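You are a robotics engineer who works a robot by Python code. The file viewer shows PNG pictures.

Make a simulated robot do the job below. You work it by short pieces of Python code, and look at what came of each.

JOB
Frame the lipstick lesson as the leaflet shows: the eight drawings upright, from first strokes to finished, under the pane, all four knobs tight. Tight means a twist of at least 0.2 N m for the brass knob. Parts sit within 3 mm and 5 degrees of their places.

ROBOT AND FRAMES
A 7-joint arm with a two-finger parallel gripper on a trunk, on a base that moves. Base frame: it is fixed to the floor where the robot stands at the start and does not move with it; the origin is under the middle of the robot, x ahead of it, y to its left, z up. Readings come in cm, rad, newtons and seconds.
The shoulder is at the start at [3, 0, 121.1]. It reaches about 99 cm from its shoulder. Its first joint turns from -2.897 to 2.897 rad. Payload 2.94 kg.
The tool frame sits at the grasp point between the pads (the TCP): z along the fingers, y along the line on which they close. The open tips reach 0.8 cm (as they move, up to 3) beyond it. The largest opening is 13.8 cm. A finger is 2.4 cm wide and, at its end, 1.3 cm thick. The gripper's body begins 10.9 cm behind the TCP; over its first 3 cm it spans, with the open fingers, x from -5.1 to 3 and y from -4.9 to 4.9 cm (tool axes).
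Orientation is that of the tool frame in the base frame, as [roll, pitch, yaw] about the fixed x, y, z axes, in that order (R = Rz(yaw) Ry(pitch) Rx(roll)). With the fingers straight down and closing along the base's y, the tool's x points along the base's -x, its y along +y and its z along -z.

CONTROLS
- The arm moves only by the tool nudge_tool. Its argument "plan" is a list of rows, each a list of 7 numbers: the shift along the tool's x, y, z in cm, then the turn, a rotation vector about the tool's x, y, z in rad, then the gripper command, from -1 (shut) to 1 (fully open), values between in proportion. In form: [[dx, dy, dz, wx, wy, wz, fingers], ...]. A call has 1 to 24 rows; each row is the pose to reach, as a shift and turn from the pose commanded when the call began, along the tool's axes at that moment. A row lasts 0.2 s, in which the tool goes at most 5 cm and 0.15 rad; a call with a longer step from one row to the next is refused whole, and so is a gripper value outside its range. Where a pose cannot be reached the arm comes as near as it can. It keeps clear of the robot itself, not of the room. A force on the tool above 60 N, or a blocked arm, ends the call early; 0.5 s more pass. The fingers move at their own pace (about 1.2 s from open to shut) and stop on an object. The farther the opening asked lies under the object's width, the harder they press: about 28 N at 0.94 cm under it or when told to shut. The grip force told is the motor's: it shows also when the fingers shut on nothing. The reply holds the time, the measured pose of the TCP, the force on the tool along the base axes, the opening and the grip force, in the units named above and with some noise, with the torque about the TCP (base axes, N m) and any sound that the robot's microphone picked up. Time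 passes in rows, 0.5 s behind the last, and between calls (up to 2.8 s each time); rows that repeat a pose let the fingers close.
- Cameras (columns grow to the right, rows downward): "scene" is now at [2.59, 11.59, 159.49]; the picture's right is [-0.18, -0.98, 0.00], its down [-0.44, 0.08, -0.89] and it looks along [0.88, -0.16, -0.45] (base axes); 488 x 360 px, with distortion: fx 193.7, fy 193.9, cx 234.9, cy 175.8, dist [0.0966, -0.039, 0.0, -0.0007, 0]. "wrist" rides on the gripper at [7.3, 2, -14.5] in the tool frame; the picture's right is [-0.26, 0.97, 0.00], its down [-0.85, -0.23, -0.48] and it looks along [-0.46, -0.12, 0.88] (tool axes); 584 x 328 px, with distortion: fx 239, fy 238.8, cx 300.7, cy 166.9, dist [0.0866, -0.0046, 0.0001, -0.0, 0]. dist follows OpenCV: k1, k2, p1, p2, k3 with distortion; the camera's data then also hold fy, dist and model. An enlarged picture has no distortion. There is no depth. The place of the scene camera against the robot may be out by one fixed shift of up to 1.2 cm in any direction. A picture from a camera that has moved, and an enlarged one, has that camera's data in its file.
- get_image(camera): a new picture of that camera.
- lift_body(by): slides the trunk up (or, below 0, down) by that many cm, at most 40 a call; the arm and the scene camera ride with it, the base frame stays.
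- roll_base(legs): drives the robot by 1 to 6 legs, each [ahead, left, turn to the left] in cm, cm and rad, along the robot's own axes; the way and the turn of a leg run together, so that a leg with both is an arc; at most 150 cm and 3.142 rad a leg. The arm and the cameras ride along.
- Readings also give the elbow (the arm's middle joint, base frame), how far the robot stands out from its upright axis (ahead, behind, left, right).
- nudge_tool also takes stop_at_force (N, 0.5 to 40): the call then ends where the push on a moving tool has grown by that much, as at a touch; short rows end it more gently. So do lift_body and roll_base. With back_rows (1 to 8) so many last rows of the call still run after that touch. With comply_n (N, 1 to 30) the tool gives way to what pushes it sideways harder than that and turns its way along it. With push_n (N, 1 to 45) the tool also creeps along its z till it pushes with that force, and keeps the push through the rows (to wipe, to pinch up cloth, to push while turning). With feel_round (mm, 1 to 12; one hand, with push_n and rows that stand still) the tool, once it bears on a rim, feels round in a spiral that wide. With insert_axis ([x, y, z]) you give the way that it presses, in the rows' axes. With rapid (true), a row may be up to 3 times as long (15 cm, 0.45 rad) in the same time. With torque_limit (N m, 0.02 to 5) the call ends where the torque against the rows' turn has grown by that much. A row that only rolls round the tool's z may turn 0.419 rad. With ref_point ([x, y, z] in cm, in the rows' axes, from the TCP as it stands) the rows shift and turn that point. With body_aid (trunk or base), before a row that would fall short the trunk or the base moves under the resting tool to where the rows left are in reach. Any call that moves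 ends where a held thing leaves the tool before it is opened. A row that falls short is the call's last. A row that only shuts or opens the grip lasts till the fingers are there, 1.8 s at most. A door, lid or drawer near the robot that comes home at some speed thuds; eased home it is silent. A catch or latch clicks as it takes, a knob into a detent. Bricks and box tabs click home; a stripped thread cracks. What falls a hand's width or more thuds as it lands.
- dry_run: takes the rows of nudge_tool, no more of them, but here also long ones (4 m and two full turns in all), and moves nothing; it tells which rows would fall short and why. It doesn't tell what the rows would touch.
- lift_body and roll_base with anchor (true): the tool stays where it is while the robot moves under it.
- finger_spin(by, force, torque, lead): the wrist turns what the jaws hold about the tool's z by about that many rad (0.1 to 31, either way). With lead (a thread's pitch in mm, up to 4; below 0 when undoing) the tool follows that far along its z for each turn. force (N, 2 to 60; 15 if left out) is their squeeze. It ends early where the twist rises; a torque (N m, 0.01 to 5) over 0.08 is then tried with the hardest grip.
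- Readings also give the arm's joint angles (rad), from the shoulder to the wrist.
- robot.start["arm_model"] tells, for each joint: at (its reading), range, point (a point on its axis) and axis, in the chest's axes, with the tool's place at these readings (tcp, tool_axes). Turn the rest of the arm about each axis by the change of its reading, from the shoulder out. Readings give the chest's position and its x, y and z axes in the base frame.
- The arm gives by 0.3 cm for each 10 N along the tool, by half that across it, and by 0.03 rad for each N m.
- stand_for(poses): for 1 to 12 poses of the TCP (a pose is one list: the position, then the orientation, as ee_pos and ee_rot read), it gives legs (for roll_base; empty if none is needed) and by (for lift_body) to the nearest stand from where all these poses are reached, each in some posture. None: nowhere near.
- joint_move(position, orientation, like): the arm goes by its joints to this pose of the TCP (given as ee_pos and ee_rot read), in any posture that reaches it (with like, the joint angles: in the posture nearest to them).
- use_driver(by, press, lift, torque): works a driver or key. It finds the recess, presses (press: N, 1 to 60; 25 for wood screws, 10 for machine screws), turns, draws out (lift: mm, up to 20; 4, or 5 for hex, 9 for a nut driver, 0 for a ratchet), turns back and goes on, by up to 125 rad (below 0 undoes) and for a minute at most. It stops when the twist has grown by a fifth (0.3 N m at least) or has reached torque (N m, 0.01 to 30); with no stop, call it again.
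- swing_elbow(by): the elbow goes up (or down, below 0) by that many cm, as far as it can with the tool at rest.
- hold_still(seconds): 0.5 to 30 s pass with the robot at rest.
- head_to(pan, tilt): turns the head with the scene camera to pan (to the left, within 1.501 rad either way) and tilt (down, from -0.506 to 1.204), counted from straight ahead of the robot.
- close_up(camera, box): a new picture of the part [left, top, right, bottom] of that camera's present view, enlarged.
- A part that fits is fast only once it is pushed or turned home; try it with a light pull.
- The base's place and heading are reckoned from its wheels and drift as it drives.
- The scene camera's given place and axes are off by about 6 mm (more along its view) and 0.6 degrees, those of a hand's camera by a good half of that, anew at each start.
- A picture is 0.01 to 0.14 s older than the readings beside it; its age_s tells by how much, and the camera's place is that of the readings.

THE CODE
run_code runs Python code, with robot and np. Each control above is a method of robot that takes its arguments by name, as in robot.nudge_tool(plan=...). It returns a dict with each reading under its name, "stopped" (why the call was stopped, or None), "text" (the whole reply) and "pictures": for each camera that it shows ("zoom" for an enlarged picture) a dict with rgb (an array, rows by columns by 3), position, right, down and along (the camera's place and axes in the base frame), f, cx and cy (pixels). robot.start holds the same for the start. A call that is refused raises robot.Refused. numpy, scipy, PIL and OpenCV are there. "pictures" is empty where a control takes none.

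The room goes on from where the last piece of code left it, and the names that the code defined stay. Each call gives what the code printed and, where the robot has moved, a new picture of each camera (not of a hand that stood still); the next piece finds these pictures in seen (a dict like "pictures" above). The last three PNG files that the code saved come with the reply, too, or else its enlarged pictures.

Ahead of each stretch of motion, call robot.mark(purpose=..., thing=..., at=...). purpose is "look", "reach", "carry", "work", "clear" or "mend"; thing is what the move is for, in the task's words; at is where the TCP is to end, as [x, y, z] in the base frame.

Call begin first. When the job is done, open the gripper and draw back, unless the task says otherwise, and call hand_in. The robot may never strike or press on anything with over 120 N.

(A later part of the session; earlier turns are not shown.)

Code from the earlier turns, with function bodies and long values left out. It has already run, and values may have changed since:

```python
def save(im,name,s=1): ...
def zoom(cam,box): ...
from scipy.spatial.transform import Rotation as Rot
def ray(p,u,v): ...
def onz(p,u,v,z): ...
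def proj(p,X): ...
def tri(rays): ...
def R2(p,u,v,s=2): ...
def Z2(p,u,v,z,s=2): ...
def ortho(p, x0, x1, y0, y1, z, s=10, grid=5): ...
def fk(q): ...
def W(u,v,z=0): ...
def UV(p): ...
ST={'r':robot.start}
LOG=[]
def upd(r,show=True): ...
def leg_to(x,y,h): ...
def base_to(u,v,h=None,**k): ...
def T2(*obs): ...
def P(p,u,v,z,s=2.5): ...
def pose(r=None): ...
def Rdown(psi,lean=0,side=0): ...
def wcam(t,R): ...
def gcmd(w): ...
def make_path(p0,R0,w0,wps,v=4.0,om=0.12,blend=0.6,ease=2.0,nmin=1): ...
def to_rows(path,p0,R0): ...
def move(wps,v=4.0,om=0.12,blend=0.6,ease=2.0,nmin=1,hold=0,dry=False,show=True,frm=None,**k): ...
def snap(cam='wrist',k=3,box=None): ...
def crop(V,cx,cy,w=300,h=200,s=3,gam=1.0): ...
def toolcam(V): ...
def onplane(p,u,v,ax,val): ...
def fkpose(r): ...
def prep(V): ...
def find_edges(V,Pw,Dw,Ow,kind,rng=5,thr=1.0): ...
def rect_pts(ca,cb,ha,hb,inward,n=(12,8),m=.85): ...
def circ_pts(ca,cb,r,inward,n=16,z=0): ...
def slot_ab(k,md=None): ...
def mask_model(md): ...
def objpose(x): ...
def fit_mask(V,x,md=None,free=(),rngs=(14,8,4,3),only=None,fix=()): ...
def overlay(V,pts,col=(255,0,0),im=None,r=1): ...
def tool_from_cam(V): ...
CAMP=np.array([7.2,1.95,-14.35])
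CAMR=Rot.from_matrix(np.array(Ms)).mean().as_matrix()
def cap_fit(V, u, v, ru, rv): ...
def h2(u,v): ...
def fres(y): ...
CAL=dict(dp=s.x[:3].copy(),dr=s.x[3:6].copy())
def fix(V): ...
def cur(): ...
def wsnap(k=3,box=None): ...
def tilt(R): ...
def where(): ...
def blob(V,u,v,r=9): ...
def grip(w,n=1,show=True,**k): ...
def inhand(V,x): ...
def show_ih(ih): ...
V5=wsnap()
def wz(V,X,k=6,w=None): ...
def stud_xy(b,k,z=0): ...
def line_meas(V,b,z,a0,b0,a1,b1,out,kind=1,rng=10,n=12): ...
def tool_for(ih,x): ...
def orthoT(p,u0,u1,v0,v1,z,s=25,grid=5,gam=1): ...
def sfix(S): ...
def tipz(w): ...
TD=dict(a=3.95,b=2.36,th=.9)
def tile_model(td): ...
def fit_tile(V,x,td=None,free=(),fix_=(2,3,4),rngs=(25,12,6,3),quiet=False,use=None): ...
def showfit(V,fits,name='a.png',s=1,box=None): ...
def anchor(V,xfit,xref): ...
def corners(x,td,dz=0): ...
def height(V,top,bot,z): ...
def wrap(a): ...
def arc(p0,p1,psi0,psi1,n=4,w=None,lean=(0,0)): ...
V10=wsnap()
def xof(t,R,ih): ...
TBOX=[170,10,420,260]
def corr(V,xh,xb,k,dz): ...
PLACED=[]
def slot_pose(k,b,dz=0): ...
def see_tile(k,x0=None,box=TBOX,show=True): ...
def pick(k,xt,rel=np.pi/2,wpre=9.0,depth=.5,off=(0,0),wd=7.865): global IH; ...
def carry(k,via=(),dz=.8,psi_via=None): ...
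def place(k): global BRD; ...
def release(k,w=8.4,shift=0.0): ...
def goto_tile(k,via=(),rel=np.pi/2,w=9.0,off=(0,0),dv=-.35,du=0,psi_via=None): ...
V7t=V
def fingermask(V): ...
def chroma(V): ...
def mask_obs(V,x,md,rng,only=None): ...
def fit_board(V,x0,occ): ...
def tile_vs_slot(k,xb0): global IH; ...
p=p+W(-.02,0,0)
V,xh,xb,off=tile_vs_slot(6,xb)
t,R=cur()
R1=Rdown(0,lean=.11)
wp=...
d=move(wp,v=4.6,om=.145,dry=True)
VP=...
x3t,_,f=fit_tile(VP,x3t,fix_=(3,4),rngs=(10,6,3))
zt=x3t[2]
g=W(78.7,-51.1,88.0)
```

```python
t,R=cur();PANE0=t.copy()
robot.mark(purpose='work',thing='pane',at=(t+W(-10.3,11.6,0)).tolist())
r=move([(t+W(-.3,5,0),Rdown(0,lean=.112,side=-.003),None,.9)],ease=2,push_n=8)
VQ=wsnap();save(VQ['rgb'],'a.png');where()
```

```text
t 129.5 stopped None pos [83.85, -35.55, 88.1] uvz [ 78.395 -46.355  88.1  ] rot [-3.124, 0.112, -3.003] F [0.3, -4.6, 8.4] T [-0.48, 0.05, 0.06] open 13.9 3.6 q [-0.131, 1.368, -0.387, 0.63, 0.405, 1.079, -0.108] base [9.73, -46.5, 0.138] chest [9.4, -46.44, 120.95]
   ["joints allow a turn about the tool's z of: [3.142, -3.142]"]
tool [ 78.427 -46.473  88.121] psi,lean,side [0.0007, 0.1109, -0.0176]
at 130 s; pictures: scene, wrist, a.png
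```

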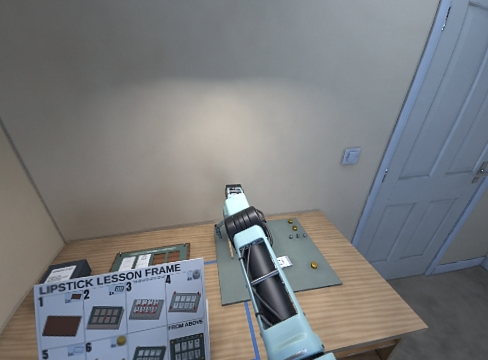

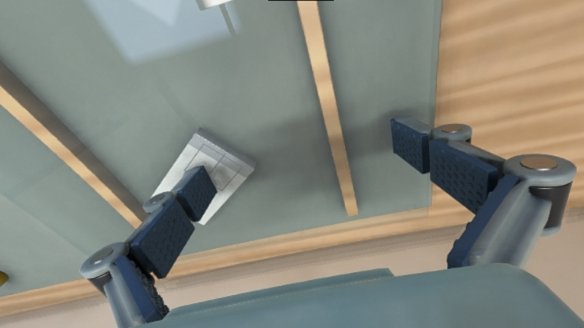

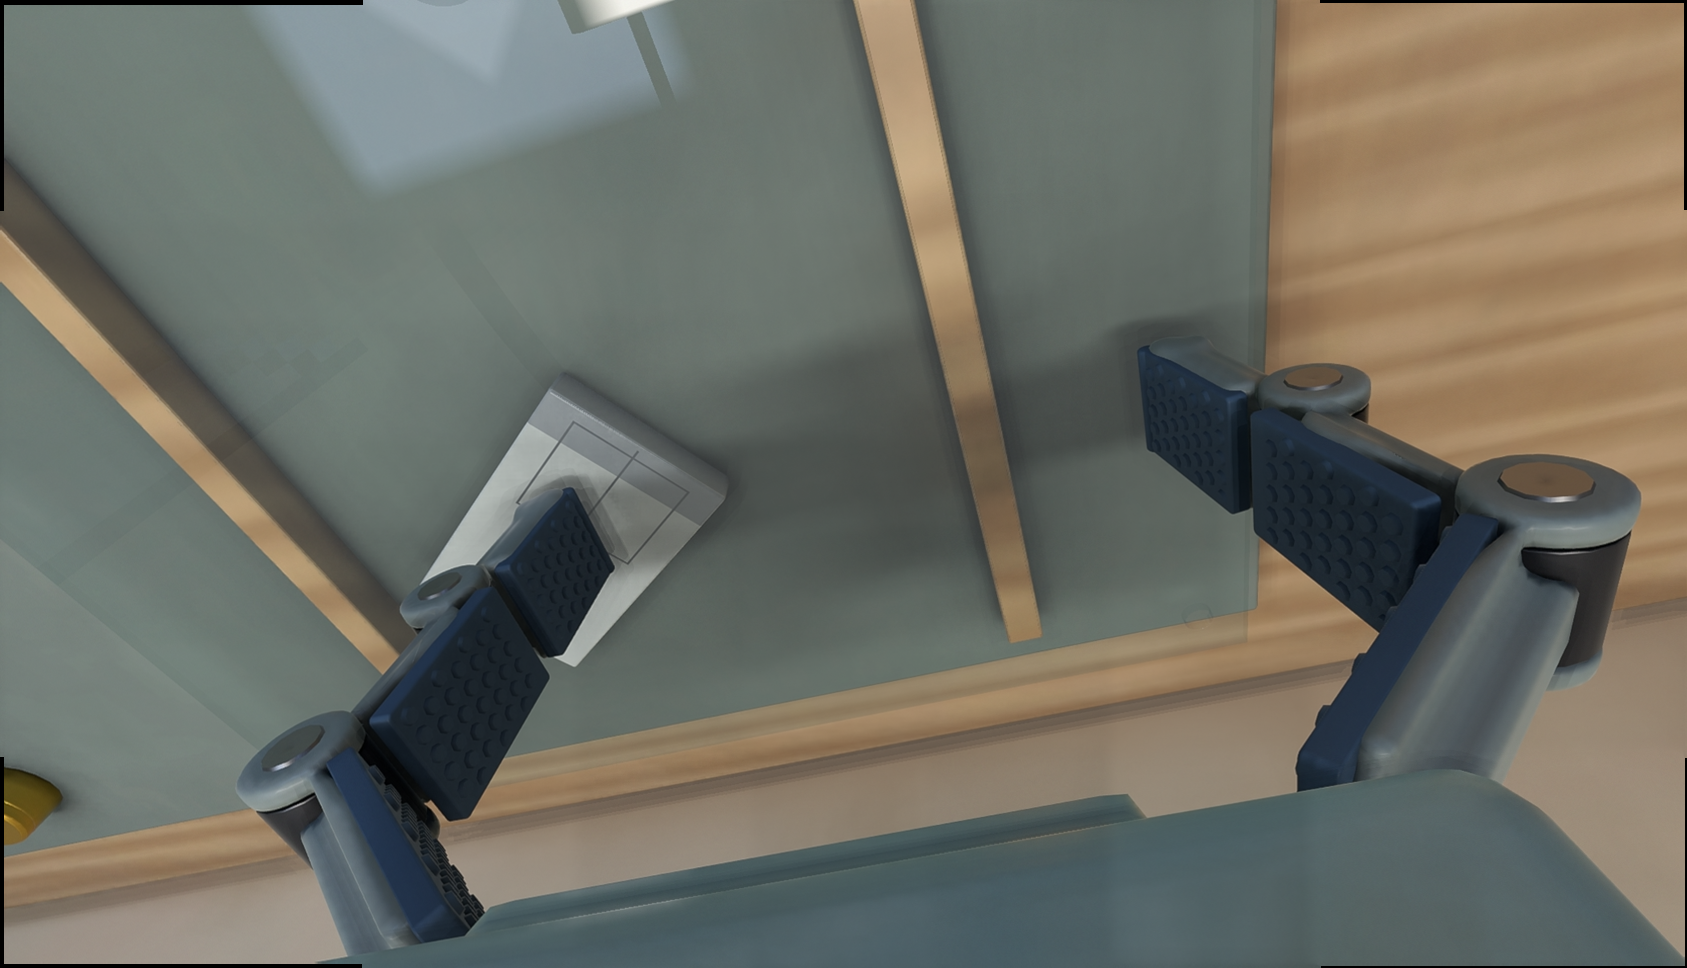

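```python
x3q,_,f=fit_tile(VQ,x3t,fix_=(3,4),rngs=(20,10,6,3),use=lambda Pm:Pm[:,0]<-1.5)
for n_,uv,z in [('Lbar far R',(1009,643),.22),('Lbar far L',(1042,637),.22),('pane FL',(1247,641),.5),('pane hole',(1197,615),.4),('pane R',(5,545),.4),('pane R',(250,745),.4),('pane L',(1272,10),.4),('pane L',(1260,340),.4),('tray FL',(1257,608),-.98)]:
    print(n_,UV(onz(VQ,*uv,x3t[2]+z)))
save(np.vstack([crop(VQ,1200,600,300,160,4),crop(VQ,1220,380,300,160,4)]),'a.png')
print(LOG[-1]['text'])
```

```text
tile fit [ 79.173 -54.747  86.959] [0.0, 0.0, -0.9462] n 28 med 0.3 in 27 {}
Lbar far R [ 85.635 -44.268  87.077]
Lbar far L [ 85.652 -43.33   87.077]
pane FL [ 87.081 -37.83   87.357]
pane hole [ 85.772 -39.135  87.257]
pane R [ 75.139 -67.828  87.257]
pane R [ 83.427 -67.741  87.257]
pane L [ 71.822 -37.731  87.257]
pane L [ 77.864 -37.73   87.257]
tray FL [ 87.499 -36.908  85.877]
time_s: 129.5
ee_pos: [83.85, -35.55, 88.1]
ee_rot: [-3.124, 0.112, -3.003]
ft_force: [0.3, -4.6, 8.4]
ft_torque: [-0.48, 0.05, 0.06]
opening: 13.9
gripper_force: 3.6
joint angles: [-0.131, 1.368, -0.387, 0.63, 0.405, 1.079, -0.108]
elbow: [47.33, -37.7, 125.25]
joints allow a turn about the tool's z of: [3.142, -3.142]
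trunk travel left (down, up): [-43.0, 2.4]
robot x, y, heading: [9.73, -46.5, 0.138]
stands out: [79.0, 28.3, 28.3, 28.3]
chest position: [9.4, -46.44, 120.95]
chest axes: [[0.9908, 0.1355, 0.001], [-0.1355, 0.9908, 0.0004], [-0.0009, -0.0006, 1.0]]
head pan, tilt: [-0.178, 0.468]
at 130 s; pictures: a.png
```

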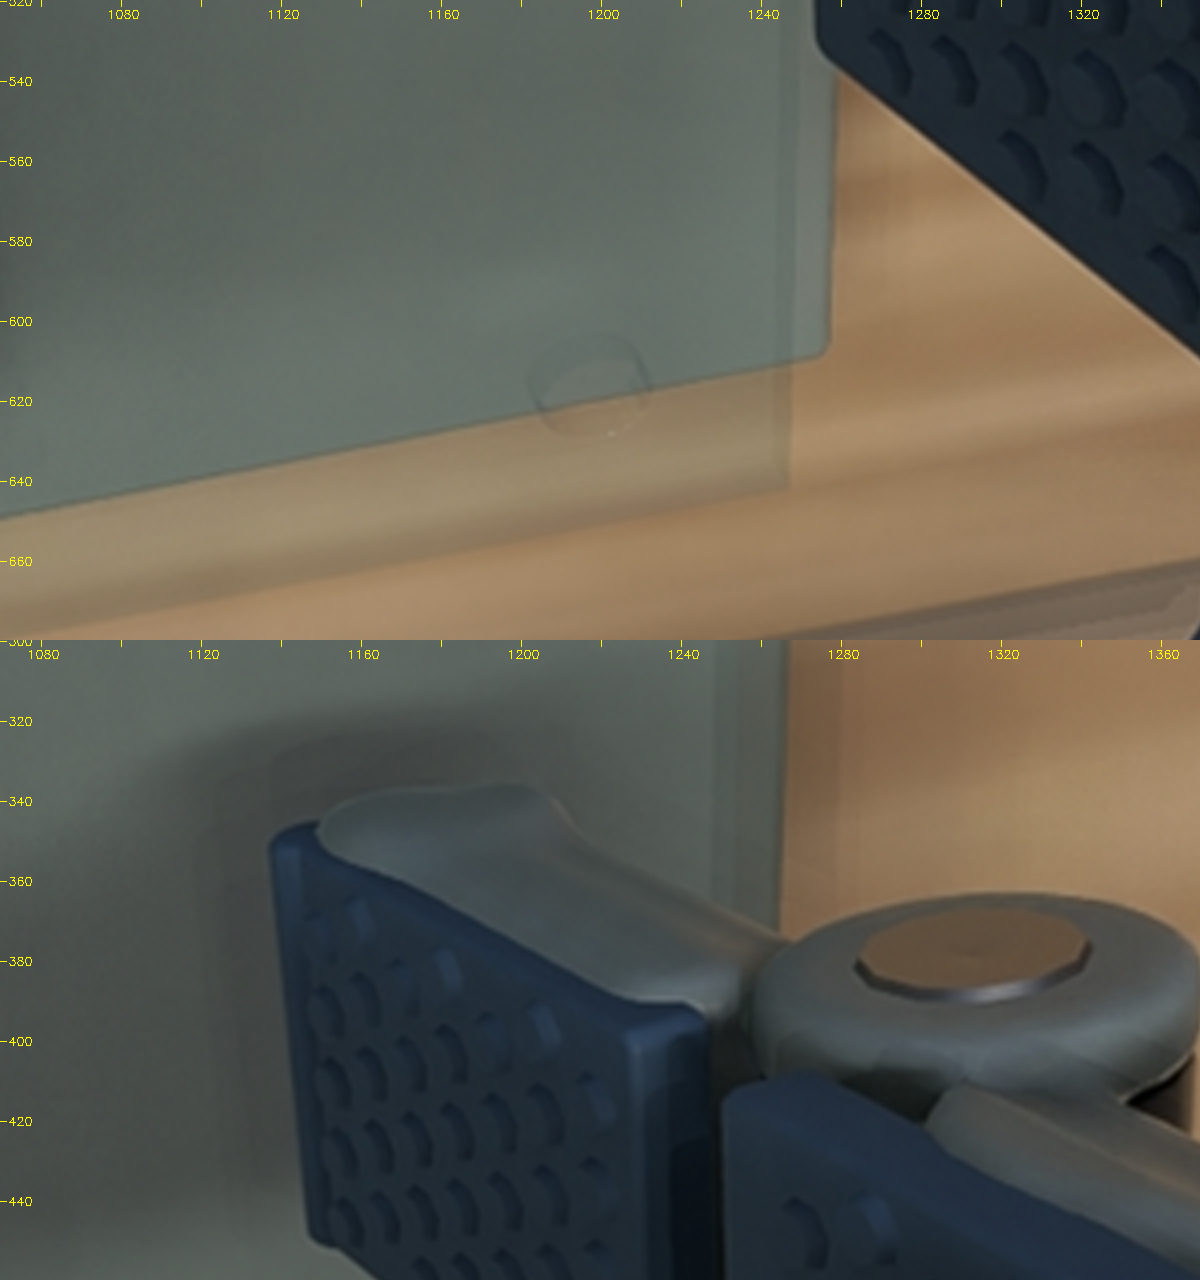

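```python
for V_,uvs in [(VP,[(700,738),(1000,676),(1300,618)]),(VQ,[(700,765),(1000,704),(1300,647)])]:
    print([UV(onz(V_,*uv,85.3)) for uv in uvs])
save(np.vstack([crop(VP,900,690,300,160,4,.8),crop(VQ,900,720,300,160,4,.8)]),'a.png')
def by_corner(c,lean,psi=0.012,w=13.8):
    R=Rdown(psi,lean=lean);return c-R@np.array([1.2,0,tipz(w)+.08]),R
t,R=cur()
pa,Ra=by_corner(W(88.1,-56.1,86.55),.56)
wp=[(t+[0,0,1.5],None,None,1.2),(pa+W(-3.5,1.5,3.6),Rdown(.012,lean=.42),None),(pa-Ra[:,2]*2.2,Ra,None,2)]
move(wp+[(pa,None,None)],dry=True);print(UV(pa))
```

```text
[array([ 90.943, -61.348,  85.3  ]), array([ 90.844, -49.312,  85.3  ]), array([ 90.96 , -38.526,  85.3  ])]
[array([ 90.754, -56.157,  85.3  ]), array([ 90.423, -45.023,  85.3  ]), array([ 90.326, -35.241,  85.3  ])]
9 rows; every row is in reach
[ 88.69  -56.086  87.869]
at 130 s; pictures: scene, wrist, a.png
```

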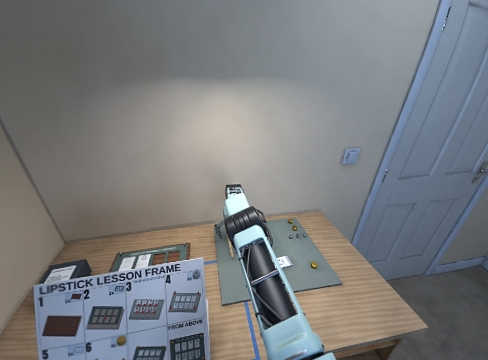

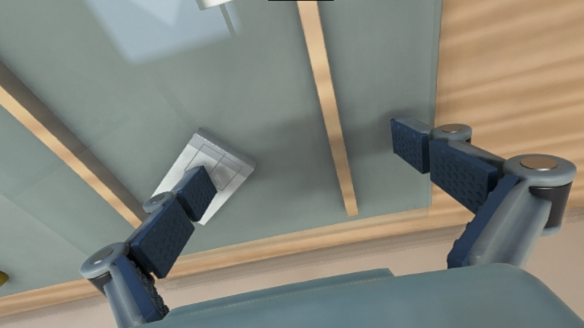

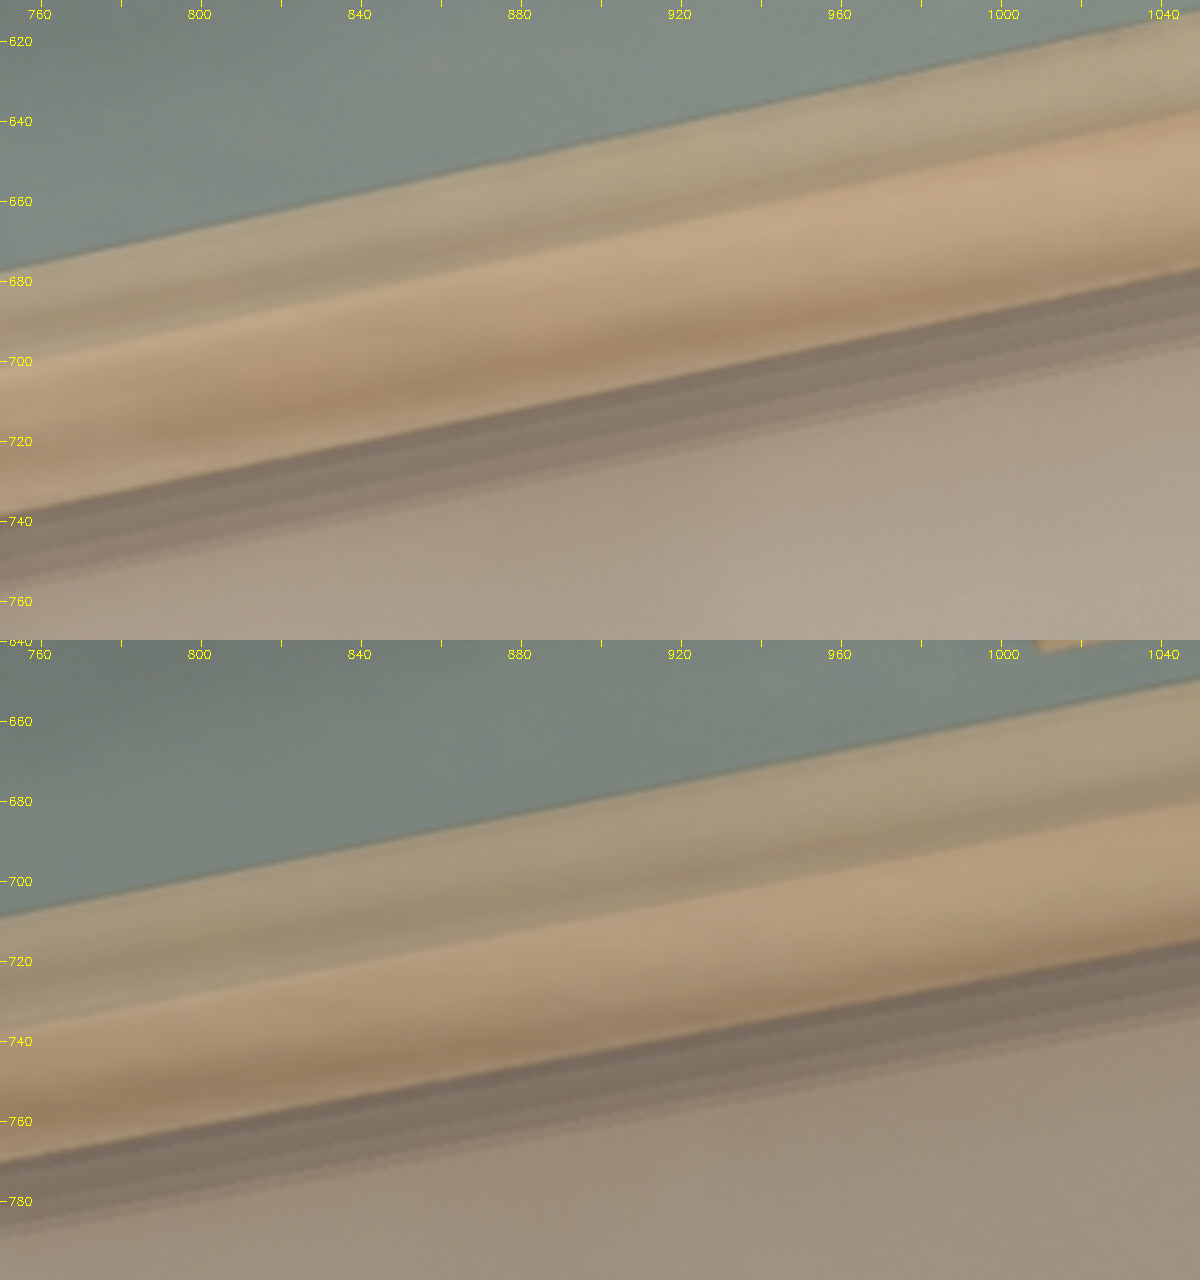

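```python
robot.mark(purpose='mend',thing='pane',at=pa.tolist())
wp=[(t+[0,0,1.5],Rdown(0,lean=.13),None,1.2),(pa+W(-3.8,2.0,3.4),Rdown(.012,lean=.42),None),(pa-Ra[:,2]*2.0,Ra,None,1.8)]
r=move(wp,v=3,om=.1)
VR=wsnap();t,R=where();print('corner',UV(t+R@[1.2,0,.8]))
x3r,_,f=fit_tile(VR,x3t,fix_=(3,4),rngs=(20,10,6,3));showfit(VR,[f])
```

```text
t 130.6 stopped stopped in row 4: the held thing left the tool; the commanded pose is now the measured one pos [84.16, -35.56, 88.58] uvz [ 78.701 -46.406  88.58 ] rot [3.141, 0.126, -3.005] F [0.1, -0.1, 0.3] T [0.01, 0.02, -0.04] open 13.78 0.0 q [-0.126, 1.344, -0.372, 0.663, 0.412, 1.054, -0.126] base [9.73, -46.49, 0.138] chest [9.44, -46.32, 120.95]
   ["joints allow a turn about the tool's z of: [3.316, -3.142]", 'stopped in row 4: the held thing left the tool; the commanded pose is now the measured one']
tool [ 78.76  -46.472  88.609] psi,lean,side [0.0011, 0.126, 0.0001]
corner [ 77.67  -46.474  87.664]
tile fit [ 79.164 -54.953  86.939] [0.0, 0.0, -0.9671] n 63 med 0.08 in 58 {}
at 131 s; pictures: scene, wrist, a.png
```

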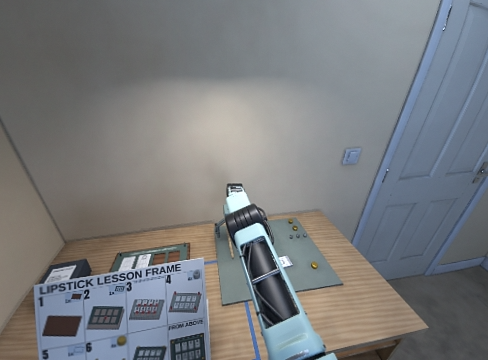

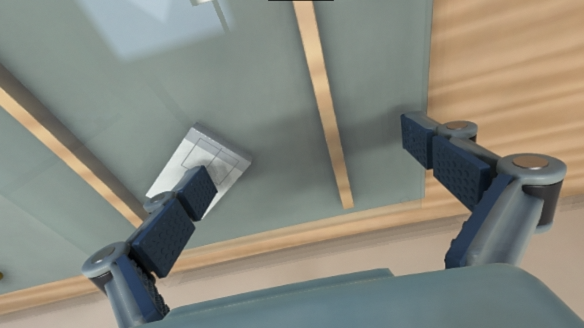

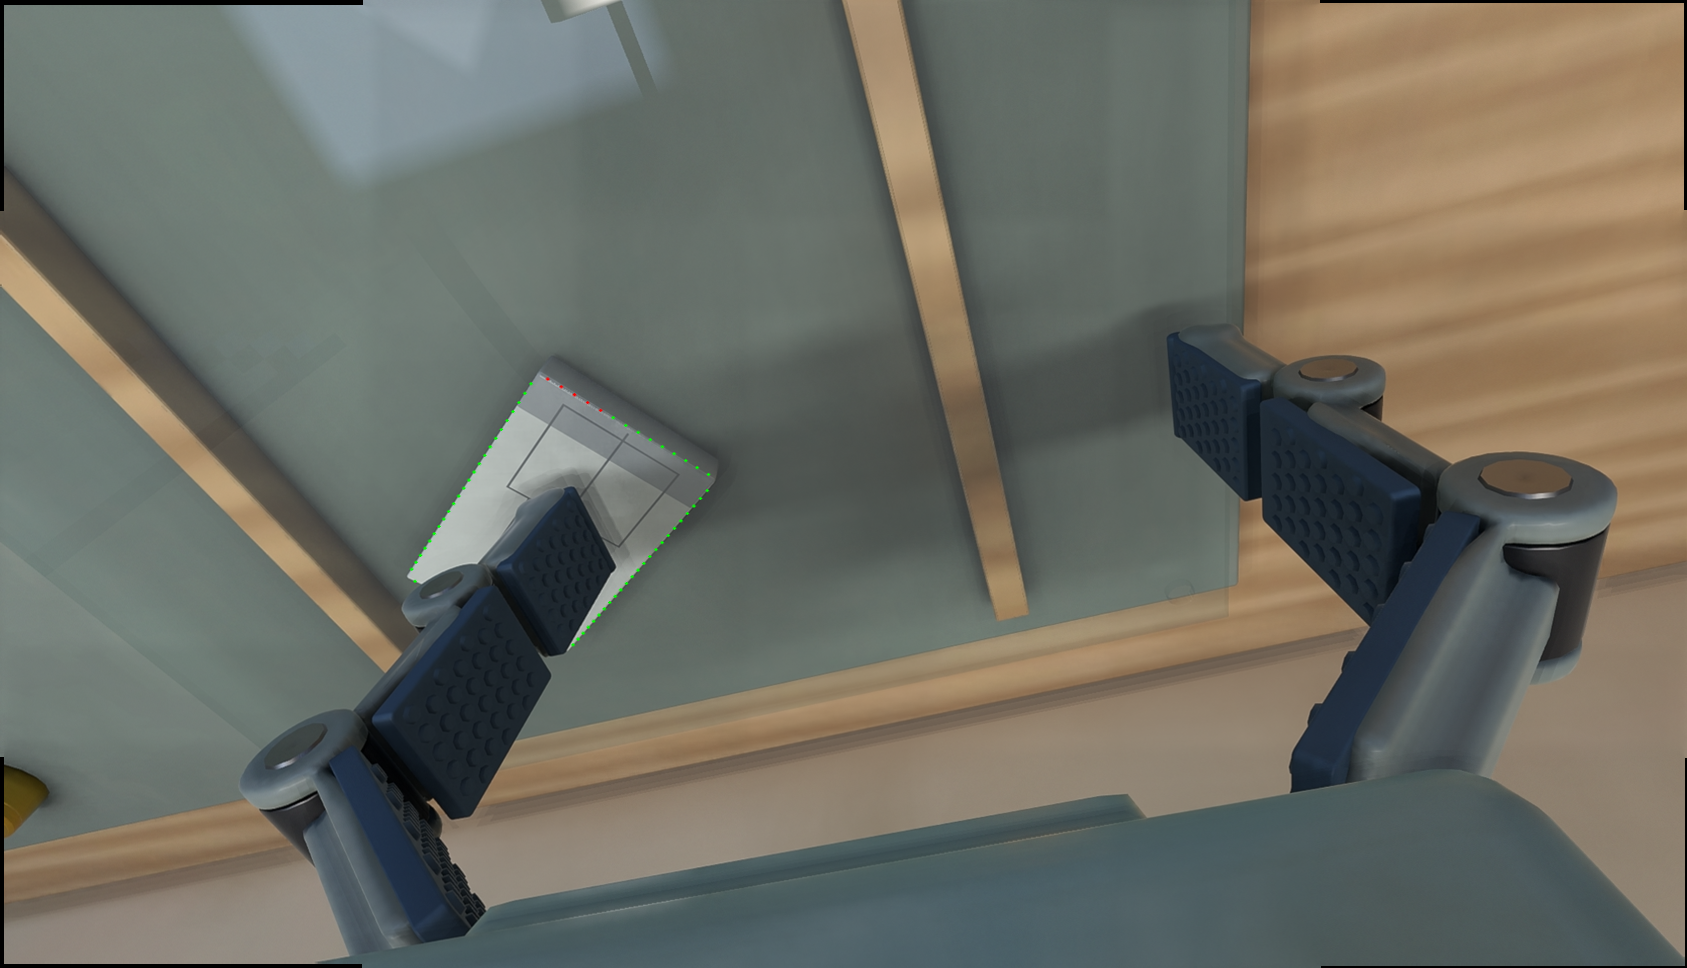

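```python
t,R=cur()
wp=[(t+W(.3,-.3,1.2),Rdown(0,lean=.15),None,1.5),(pa+W(-3.8,2.0,3.4),Rdown(.012,lean=.42),None),(pa-Ra[:,2]*2.0,Ra,None,1.8)]
r=move(wp,v=3,om=.1)
VR=wsnap();t,R=where();print('corner',UV(t+R@[1.2,0,.8]))
x3r,_,f=fit_tile(VR,x3t,fix_=(3,4),rngs=(20,10,6,3));showfit(VR,[f])
```

```text
t 132.9 stopped None pos [94.19, -43.81, 89.55] uvz [ 87.549 -55.913  89.55 ] rot [-3.136, 0.557, -2.991] F [-0.2, 0.1, 0.0] T [0.01, 0.0, 0.03] open 13.78 0.1 q [0.047, 1.311, -0.225, 0.798, 0.504, 0.524, -0.431] base [9.73, -46.5, 0.138] chest [9.44, -46.36, 120.95]
   ["joints allow a turn about the tool's z of: [3.665, -3.142]"]
tool [ 87.513 -55.856  89.344] psi,lean,side [0.0161, 0.5541, 0.0039]
corner [ 86.913 -55.871  88.032]
tile fit [ 79.282 -54.873  86.71 ] [0.0, 0.0, -0.9673] n 40 med 0.05 in 40 {}
at 133 s; pictures: scene, wrist, a.png
```

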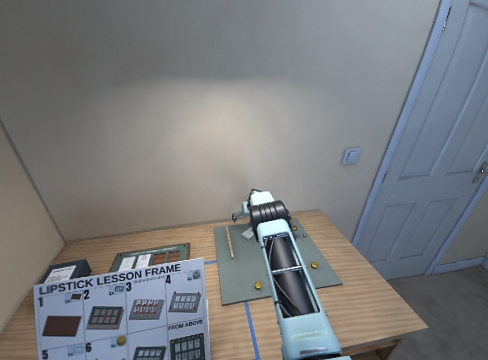

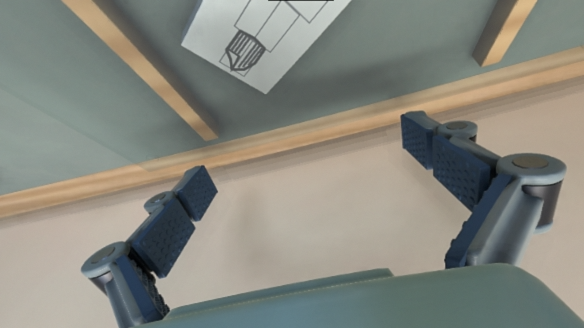

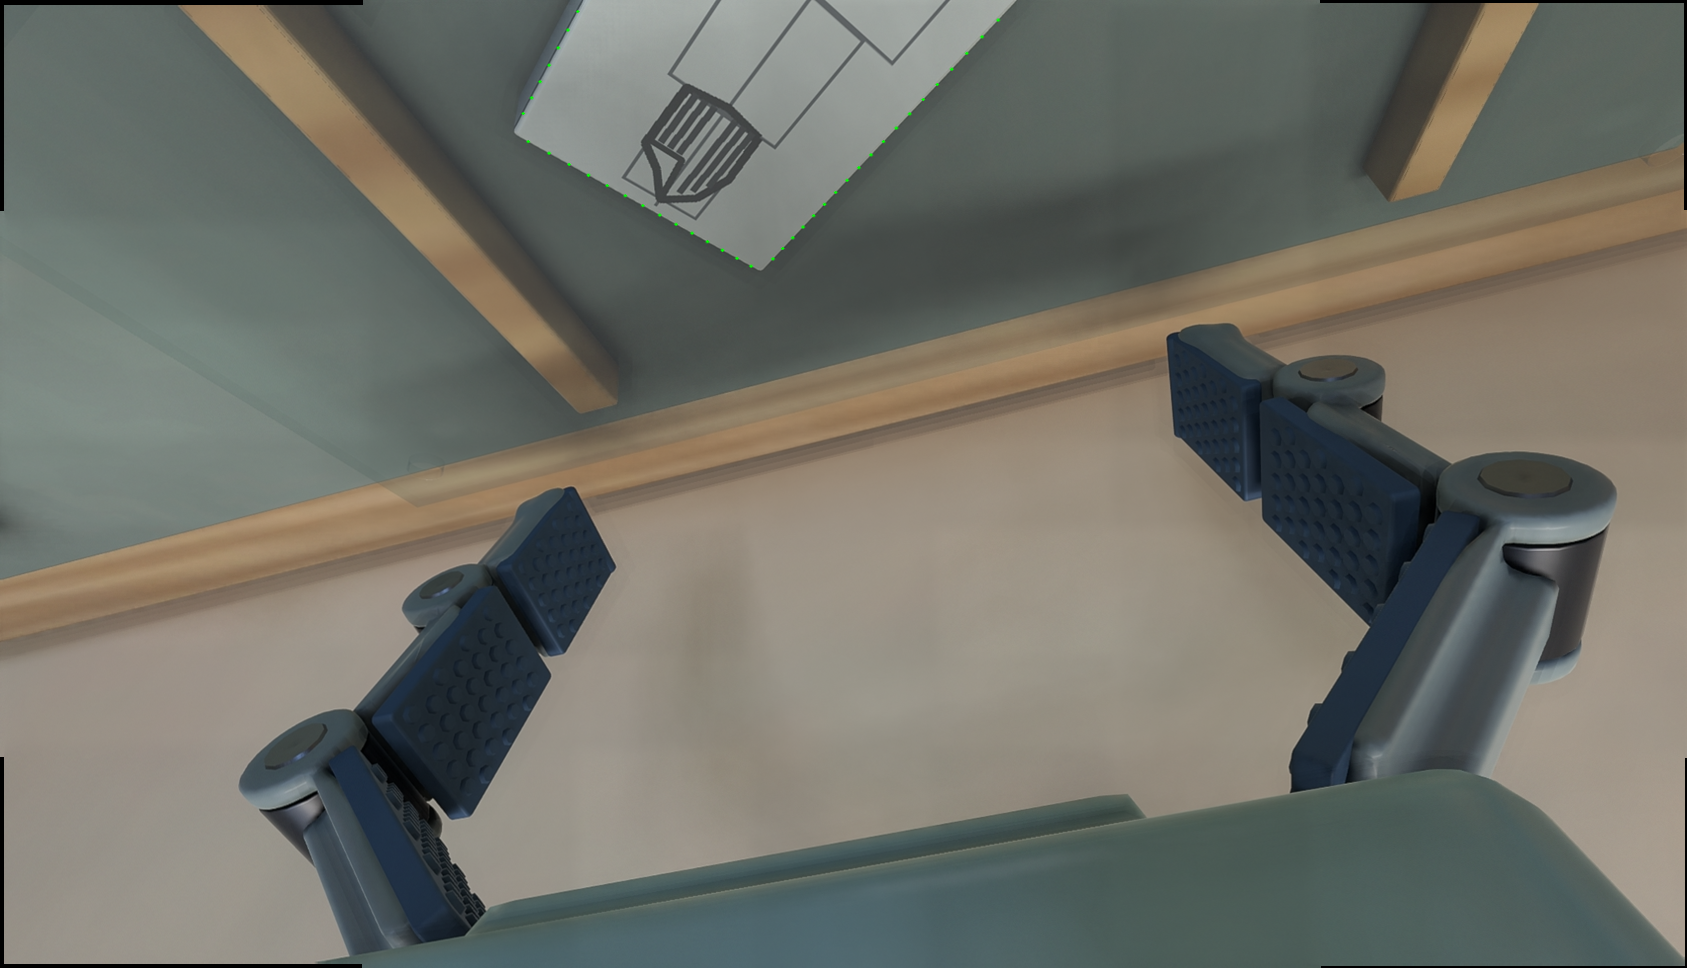

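```python
zt=x3r[2]
fr=UV(onz(VR,417,506,zt+.52));print('pane FR',fr,'far edge',UV(onz(VR,1100,325,zt+.52)),'Rbar',UV(onz(VR,580,412,zt+.22)),UV(onz(VR,617,404,zt+.22)),'Lbar',UV(onz(VR,1391,202,zt+.22)))
vb=UV(onz(VR,580,412,zt+.22))[1]
vt=vb-.85+6.9;zc=zt-.35
print('tool v',vt)
p1,R1=by_corner(W(fr[0]+1.05,vt,zc),.555)
r=move([(p1,R1,None,.8)],ease=1,stop_at_force=4)
if not r['stopped']:
    t,R=where()
    robot.mark(purpose='work',thing='pane',at=by_corner(W(fr[0]-9,vt,zc),.3)[0].tolist())
    wp=[]
    for s_,ln in [(2,.52),(5,.42),(8,.33)]:
        wp.append((*by_corner(W(fr[0]+.87*np.tan(ln)-s_,vt-.012*s_,zc+.015*s_),ln),None,.9))
    r=move(wp,ease=2,stop_at_force=9)
VS=wsnap();t,R=where();print('corner',UV(t+R@[1.2,0,.8]))
x3s,_,f=fit_tile(VS,x3t,fix_=(3,4),rngs=(20,10,6,3));showfit(VS,[f])
```

```text
pane FR [ 87.354 -67.371  87.23 ] far edge [ 86.902 -50.138  87.23 ] Rbar [ 85.807 -61.984  86.93 ] [ 85.853 -61.095  86.93 ] Lbar [ 85.72  -44.323  86.93 ]
tool v -55.934421742870555
t 134.5 stopped None pos [95.7, -43.73, 87.79] uvz [ 89.056 -56.034  87.79 ] rot [-3.14, 0.558, -2.996] F [-0.4, -0.7, -0.5] T [0.03, 0.01, -0.01] open 13.78 0.0 q [0.056, 1.429, -0.26, 0.604, 0.489, 0.593, -0.363] base [9.73, -46.5, 0.138] chest [9.44, -46.35, 120.95]
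   ["joints allow a turn about the tool's z of: [3.491, -2.967]"]
tool [ 89.026 -56.191  87.764] psi,lean,side [0.007, 0.5571, -0.0006]
t 138.7 stopped None pos [87.27, -44.64, 87.65] uvz [ 80.58  -55.818  87.65 ] rot [-3.141, 0.335, -2.994] F [3.0, 0.2, 2.9] T [0.11, -0.02, -0.07] open 13.81 0.6 q [0.019, 1.239, -0.265, 0.937, 0.447, 0.681, -0.384] base [9.73, -46.5, 0.138] chest [9.43, -46.35, 120.95]
   ["joints allow a turn about the tool's z of: [3.665, -3.142]"]
tool [ 80.483 -55.921  87.613] psi,lean,side [0.0134, 0.334, 0.0048]
corner [ 79.611 -55.931  86.464]
tile fit [ 79.173 -54.977  86.743] [0.0, 0.0, -0.968] n 76 med 0.09 in 75 {}
at 139 s; pictures: scene, wrist, a.png
```

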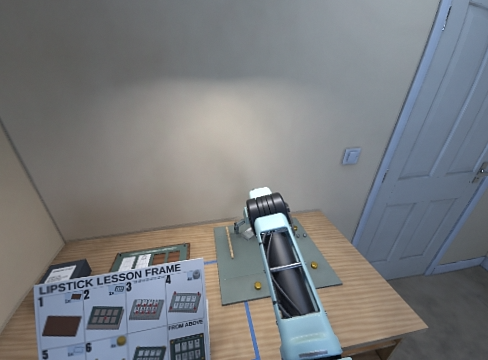

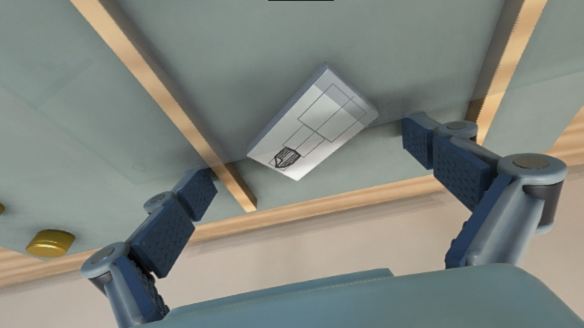

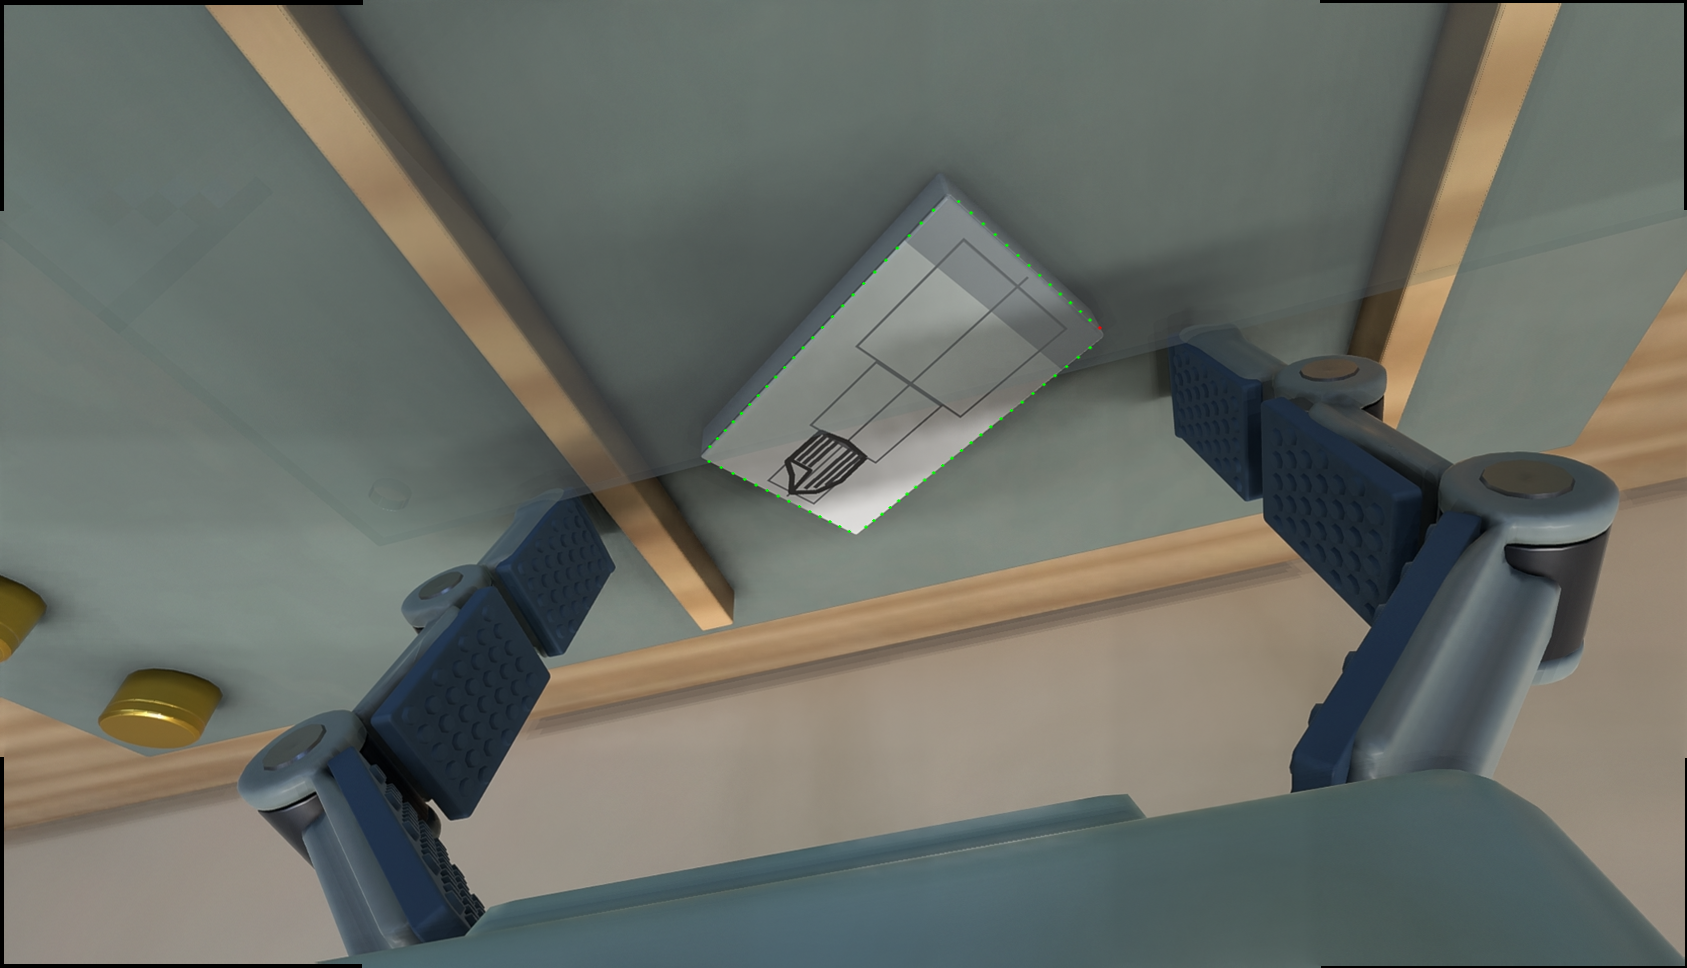

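```python
zt=x3s[2]
fr=UV(onz(VS,380,545,zt+.52));fl=UV(onz(VS,1680,219,zt+.52));hole=UV(onz(VS,389,494,zt+.37));be=UV(onz(VS,703,630,zt+.22))
print('pane FR',fr,'far edge L',fl,'hole',hole,'bar far end',be,'yaw',-(fl[0]-fr[0])/(fl[1]-fr[1]))
print('COM u',(fr[0]+fl[0])/2-11.3,'bar near end',be[0]-19.58)
```

```text
pane FR [ 79.325 -67.364  87.263] far edge L [ 79.094 -39.888  87.263] hole [ 78.069 -66.189  87.113] bar far end [ 85.739 -62.113  86.963] yaw 0.008438061020008937
COM u 67.9095668382289 bar near end 66.15850878818334
at 139 s; pictures: none, as the robot has not moved
```

```python
t,R=cur()
r=move([(t+W(-1.35,-.02,.03),None,None,.5)],ease=1.5,stop_at_force=7)
t,R=cur();VS2=wsnap(box=[60,100,300,240])
g=W(64.6,-69.5,91.0)
robot.mark(purpose='reach',thing='pane',at=W(64.6,-69.5,89).tolist())
wp=[(t+W(.6,0,.9),None,None,1.0),(t+W(0,-.3,3.2),Rdown(0,lean=.28),12.5,2),(W(71,-65,93.3),Rdown(-.85,lean=.12),5),(g+[0,0,1.5],Rdown(-np.pi/2+.05),.3),(g,Rdown(-np.pi/2+.009),0,1.5)]
r=move(wp,v=4,om=.14)
VT=wsnap();t,R=where()
x4t,_,f=fit_tile(VT,[59.95,-64.6,86.85,0,0,1.6646],rngs=(30,15),quiet=True);x4t,_,f=fit_tile(VT,x4t,fix_=(3,4),rngs=(10,6,3));showfit(VT,[f])
print(UV(corners(x4t,TD)))
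```

```text
t 140.0 stopped None pos [85.98, -44.94, 87.73] uvz [ 79.261 -55.945  87.73 ] rot [-3.141, 0.333, -2.994] F [3.0, -1.1, 1.7] T [0.1, 0.0, -0.05] open 13.75 0.5 q [0.017, 1.194, -0.251, 1.03, 0.45, 0.634, -0.41] base [9.73, -46.5, 0.138] chest [9.45, -46.35, 120.95]
   ["joints allow a turn about the tool's z of: [3.665, -3.142]"]
t 143.7 stopped None pos [73.19, -60.38, 91.14] uvz [ 64.537 -69.552  91.14 ] rot [3.139, 0.006, 1.714] F [0.6, -0.9, -0.5] T [0.0, 0.01, 0.03] open 0.0 22.0 q [0.033, 1.117, -0.625, 1.197, 0.658, 1.021, 0.841] base [9.73, -46.5, 0.138] chest [9.4, -46.33, 120.85]
   ["joints allow a turn about the tool's z of: [2.269, -4.538]"]
tool [ 64.633 -69.484  91.04 ] psi,lean,side [-1.56, -0.002, -0.0064]
tile fit [ 60.442 -64.553  86.868] [0.0, 0.0, 1.6644] n 76 med 0.3 in 76 {}
[[ 57.74  -60.856  86.868]
 [ 62.409 -60.418  86.868]
 [ 63.145 -68.25   86.868]
 [ 58.475 -68.688  86.868]]
at 144 s; pictures: scene, wrist, a.png
```

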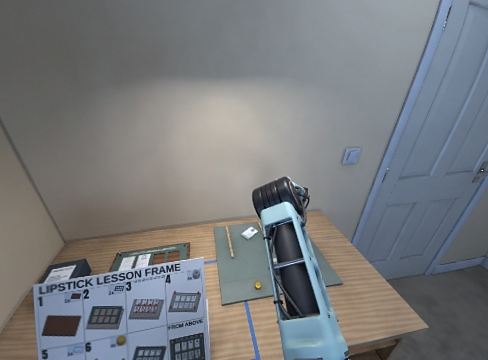

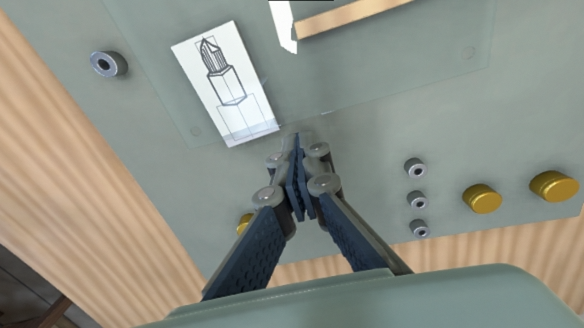

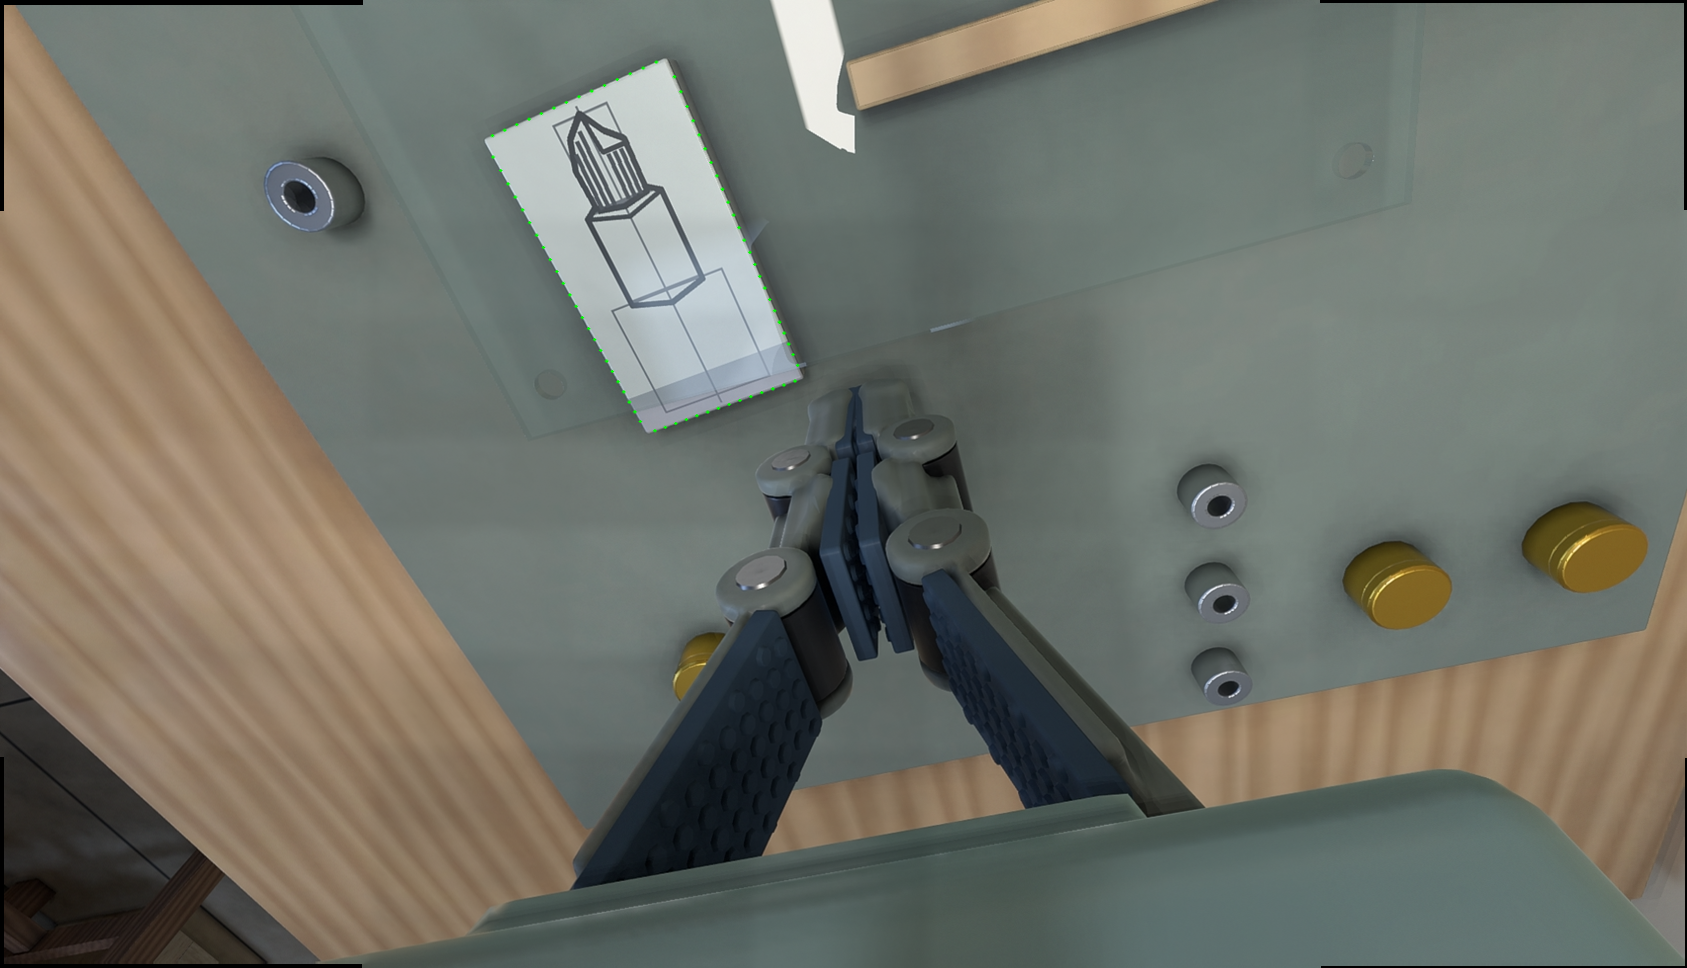

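```python
zt=x4t[2]
print('corners',UV(onz(VT,530,438,zt+.52)),UV(onz(VT,1410,204,zt+.52)),'holes',UV(onz(VT,550,384,zt+.37)),UV(onz(VT,1355,160,zt+.37)))
print('bar end',UV(onz(VT,847,64,zt+.22)),UV(onz(VT,860,110,zt+.22)),'spacer',UV(onz(VT,298,196,zt+.25)))
tc=toolcam(VT);tc.update(position=CAMP+CAL['dp']);M=Rot.from_rotvec(CAL['dr']).as_matrix()@CAMR;tc.update(right=M[:,0],down=M[:,1],along=M[:,2])
print([onplane(tc,*uv,0,1.15) for uv in [(808,410),(910,388),(855,389)]])
save(crop(VT,860,420,200,120,5,.7),'a.png')
```

```text
corners [ 55.574 -67.832  87.388] [ 78.115 -67.604  87.388] holes [ 56.722 -66.593  87.238] [ 76.917 -66.336  87.238]
bar end [ 66.229 -61.564  87.088] [ 66.272 -62.493  87.088] spacer [ 53.047 -60.862  87.118]
[array([ 1.15 , -1.199,  2.015]), array([1.15 , 1.325, 1.725]), array([ 1.15 , -0.027,  2.629])]
at 144 s; pictures: a.png
```

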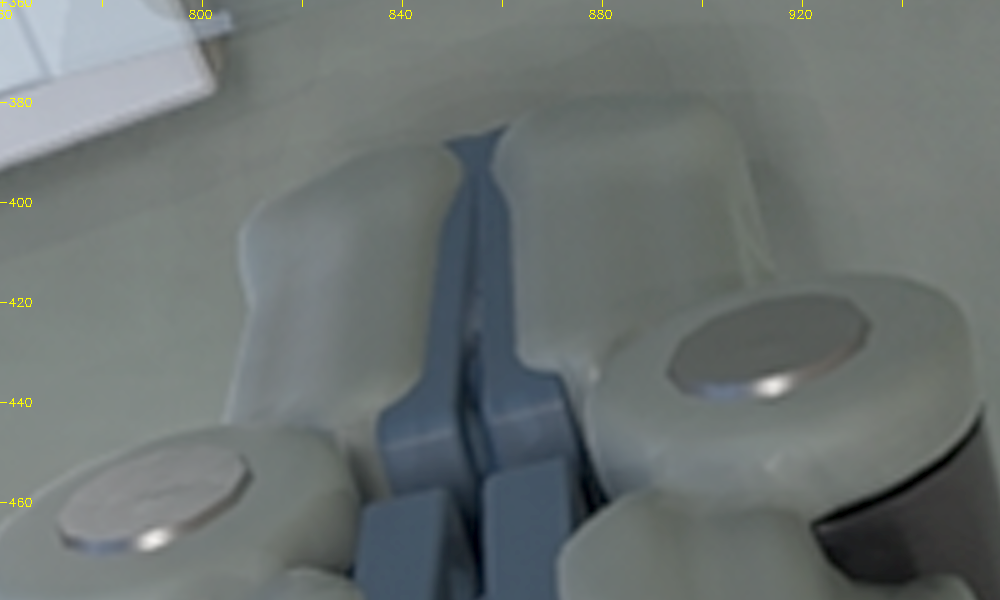

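```python
R1=Rdown(-np.pi/2+.009)
r=move([(W(64.72,-69.45,88.98),R1,None,.8)],ease=1,stop_at_force=4)
if not r['stopped']:
    t,R=where();x,_,f=fit_tile(wsnap(box=TBOX),x4t,fix_=(3,4),rngs=(10,6,3));d=x[:3]-x4t[:3]
    robot.mark(purpose='work',thing='pane',at=W(65,-56.7,90).tolist())
    r=move([(W(64.62,-60.0,88.98)+W(*d),R1,None,.6)],ease=2,stop_at_force=6)
VU=wsnap();t,R=where();save(VU['rgb'],'a.png')
```

```text
t 145.1 stopped None pos [73.22, -60.21, 89.0] uvz [ 64.589 -69.388  89.   ] rot [-3.141, -0.004, 1.71] F [-0.6, 0.0, -0.1] T [0.05, -0.01, 0.0] open 0.0 21.6 q [0.033, 1.162, -0.635, 1.183, 0.703, 1.009, 0.826] base [9.73, -46.5, 0.138] chest [9.32, -46.36, 120.99]
   ["joints allow a turn about the tool's z of: [2.269, -4.538]"]
tool [ 64.656 -69.406  88.957] psi,lean,side [-1.5672, -0.0016, 0.0037]
tile fit [ 60.4   -64.467  86.839] [0.0, 0.0, 1.664] n 68 med 0.24 in 68 {}
t 149.5 stopped None pos [72.0, -50.9, 89.05] uvz [ 64.614 -59.998  89.05 ] rot [3.141, 0.001, 1.715] F [-0.6, -2.5, 0.5] T [-0.07, 0.01, -0.06] open 0.0 22.0 q [-0.147, 1.093, -0.62, 1.337, 0.698, 0.93, 0.927] base [9.73, -46.5, 0.138] chest [9.31, -46.36, 120.99]
   ["joints allow a turn about the tool's z of: [2.269, -4.887]"]
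tool [ 64.544 -59.996  89.183] psi,lean,side [-1.5604, -0.0014, -0.0]
at 150 s; pictures: scene, wrist, a.png
```

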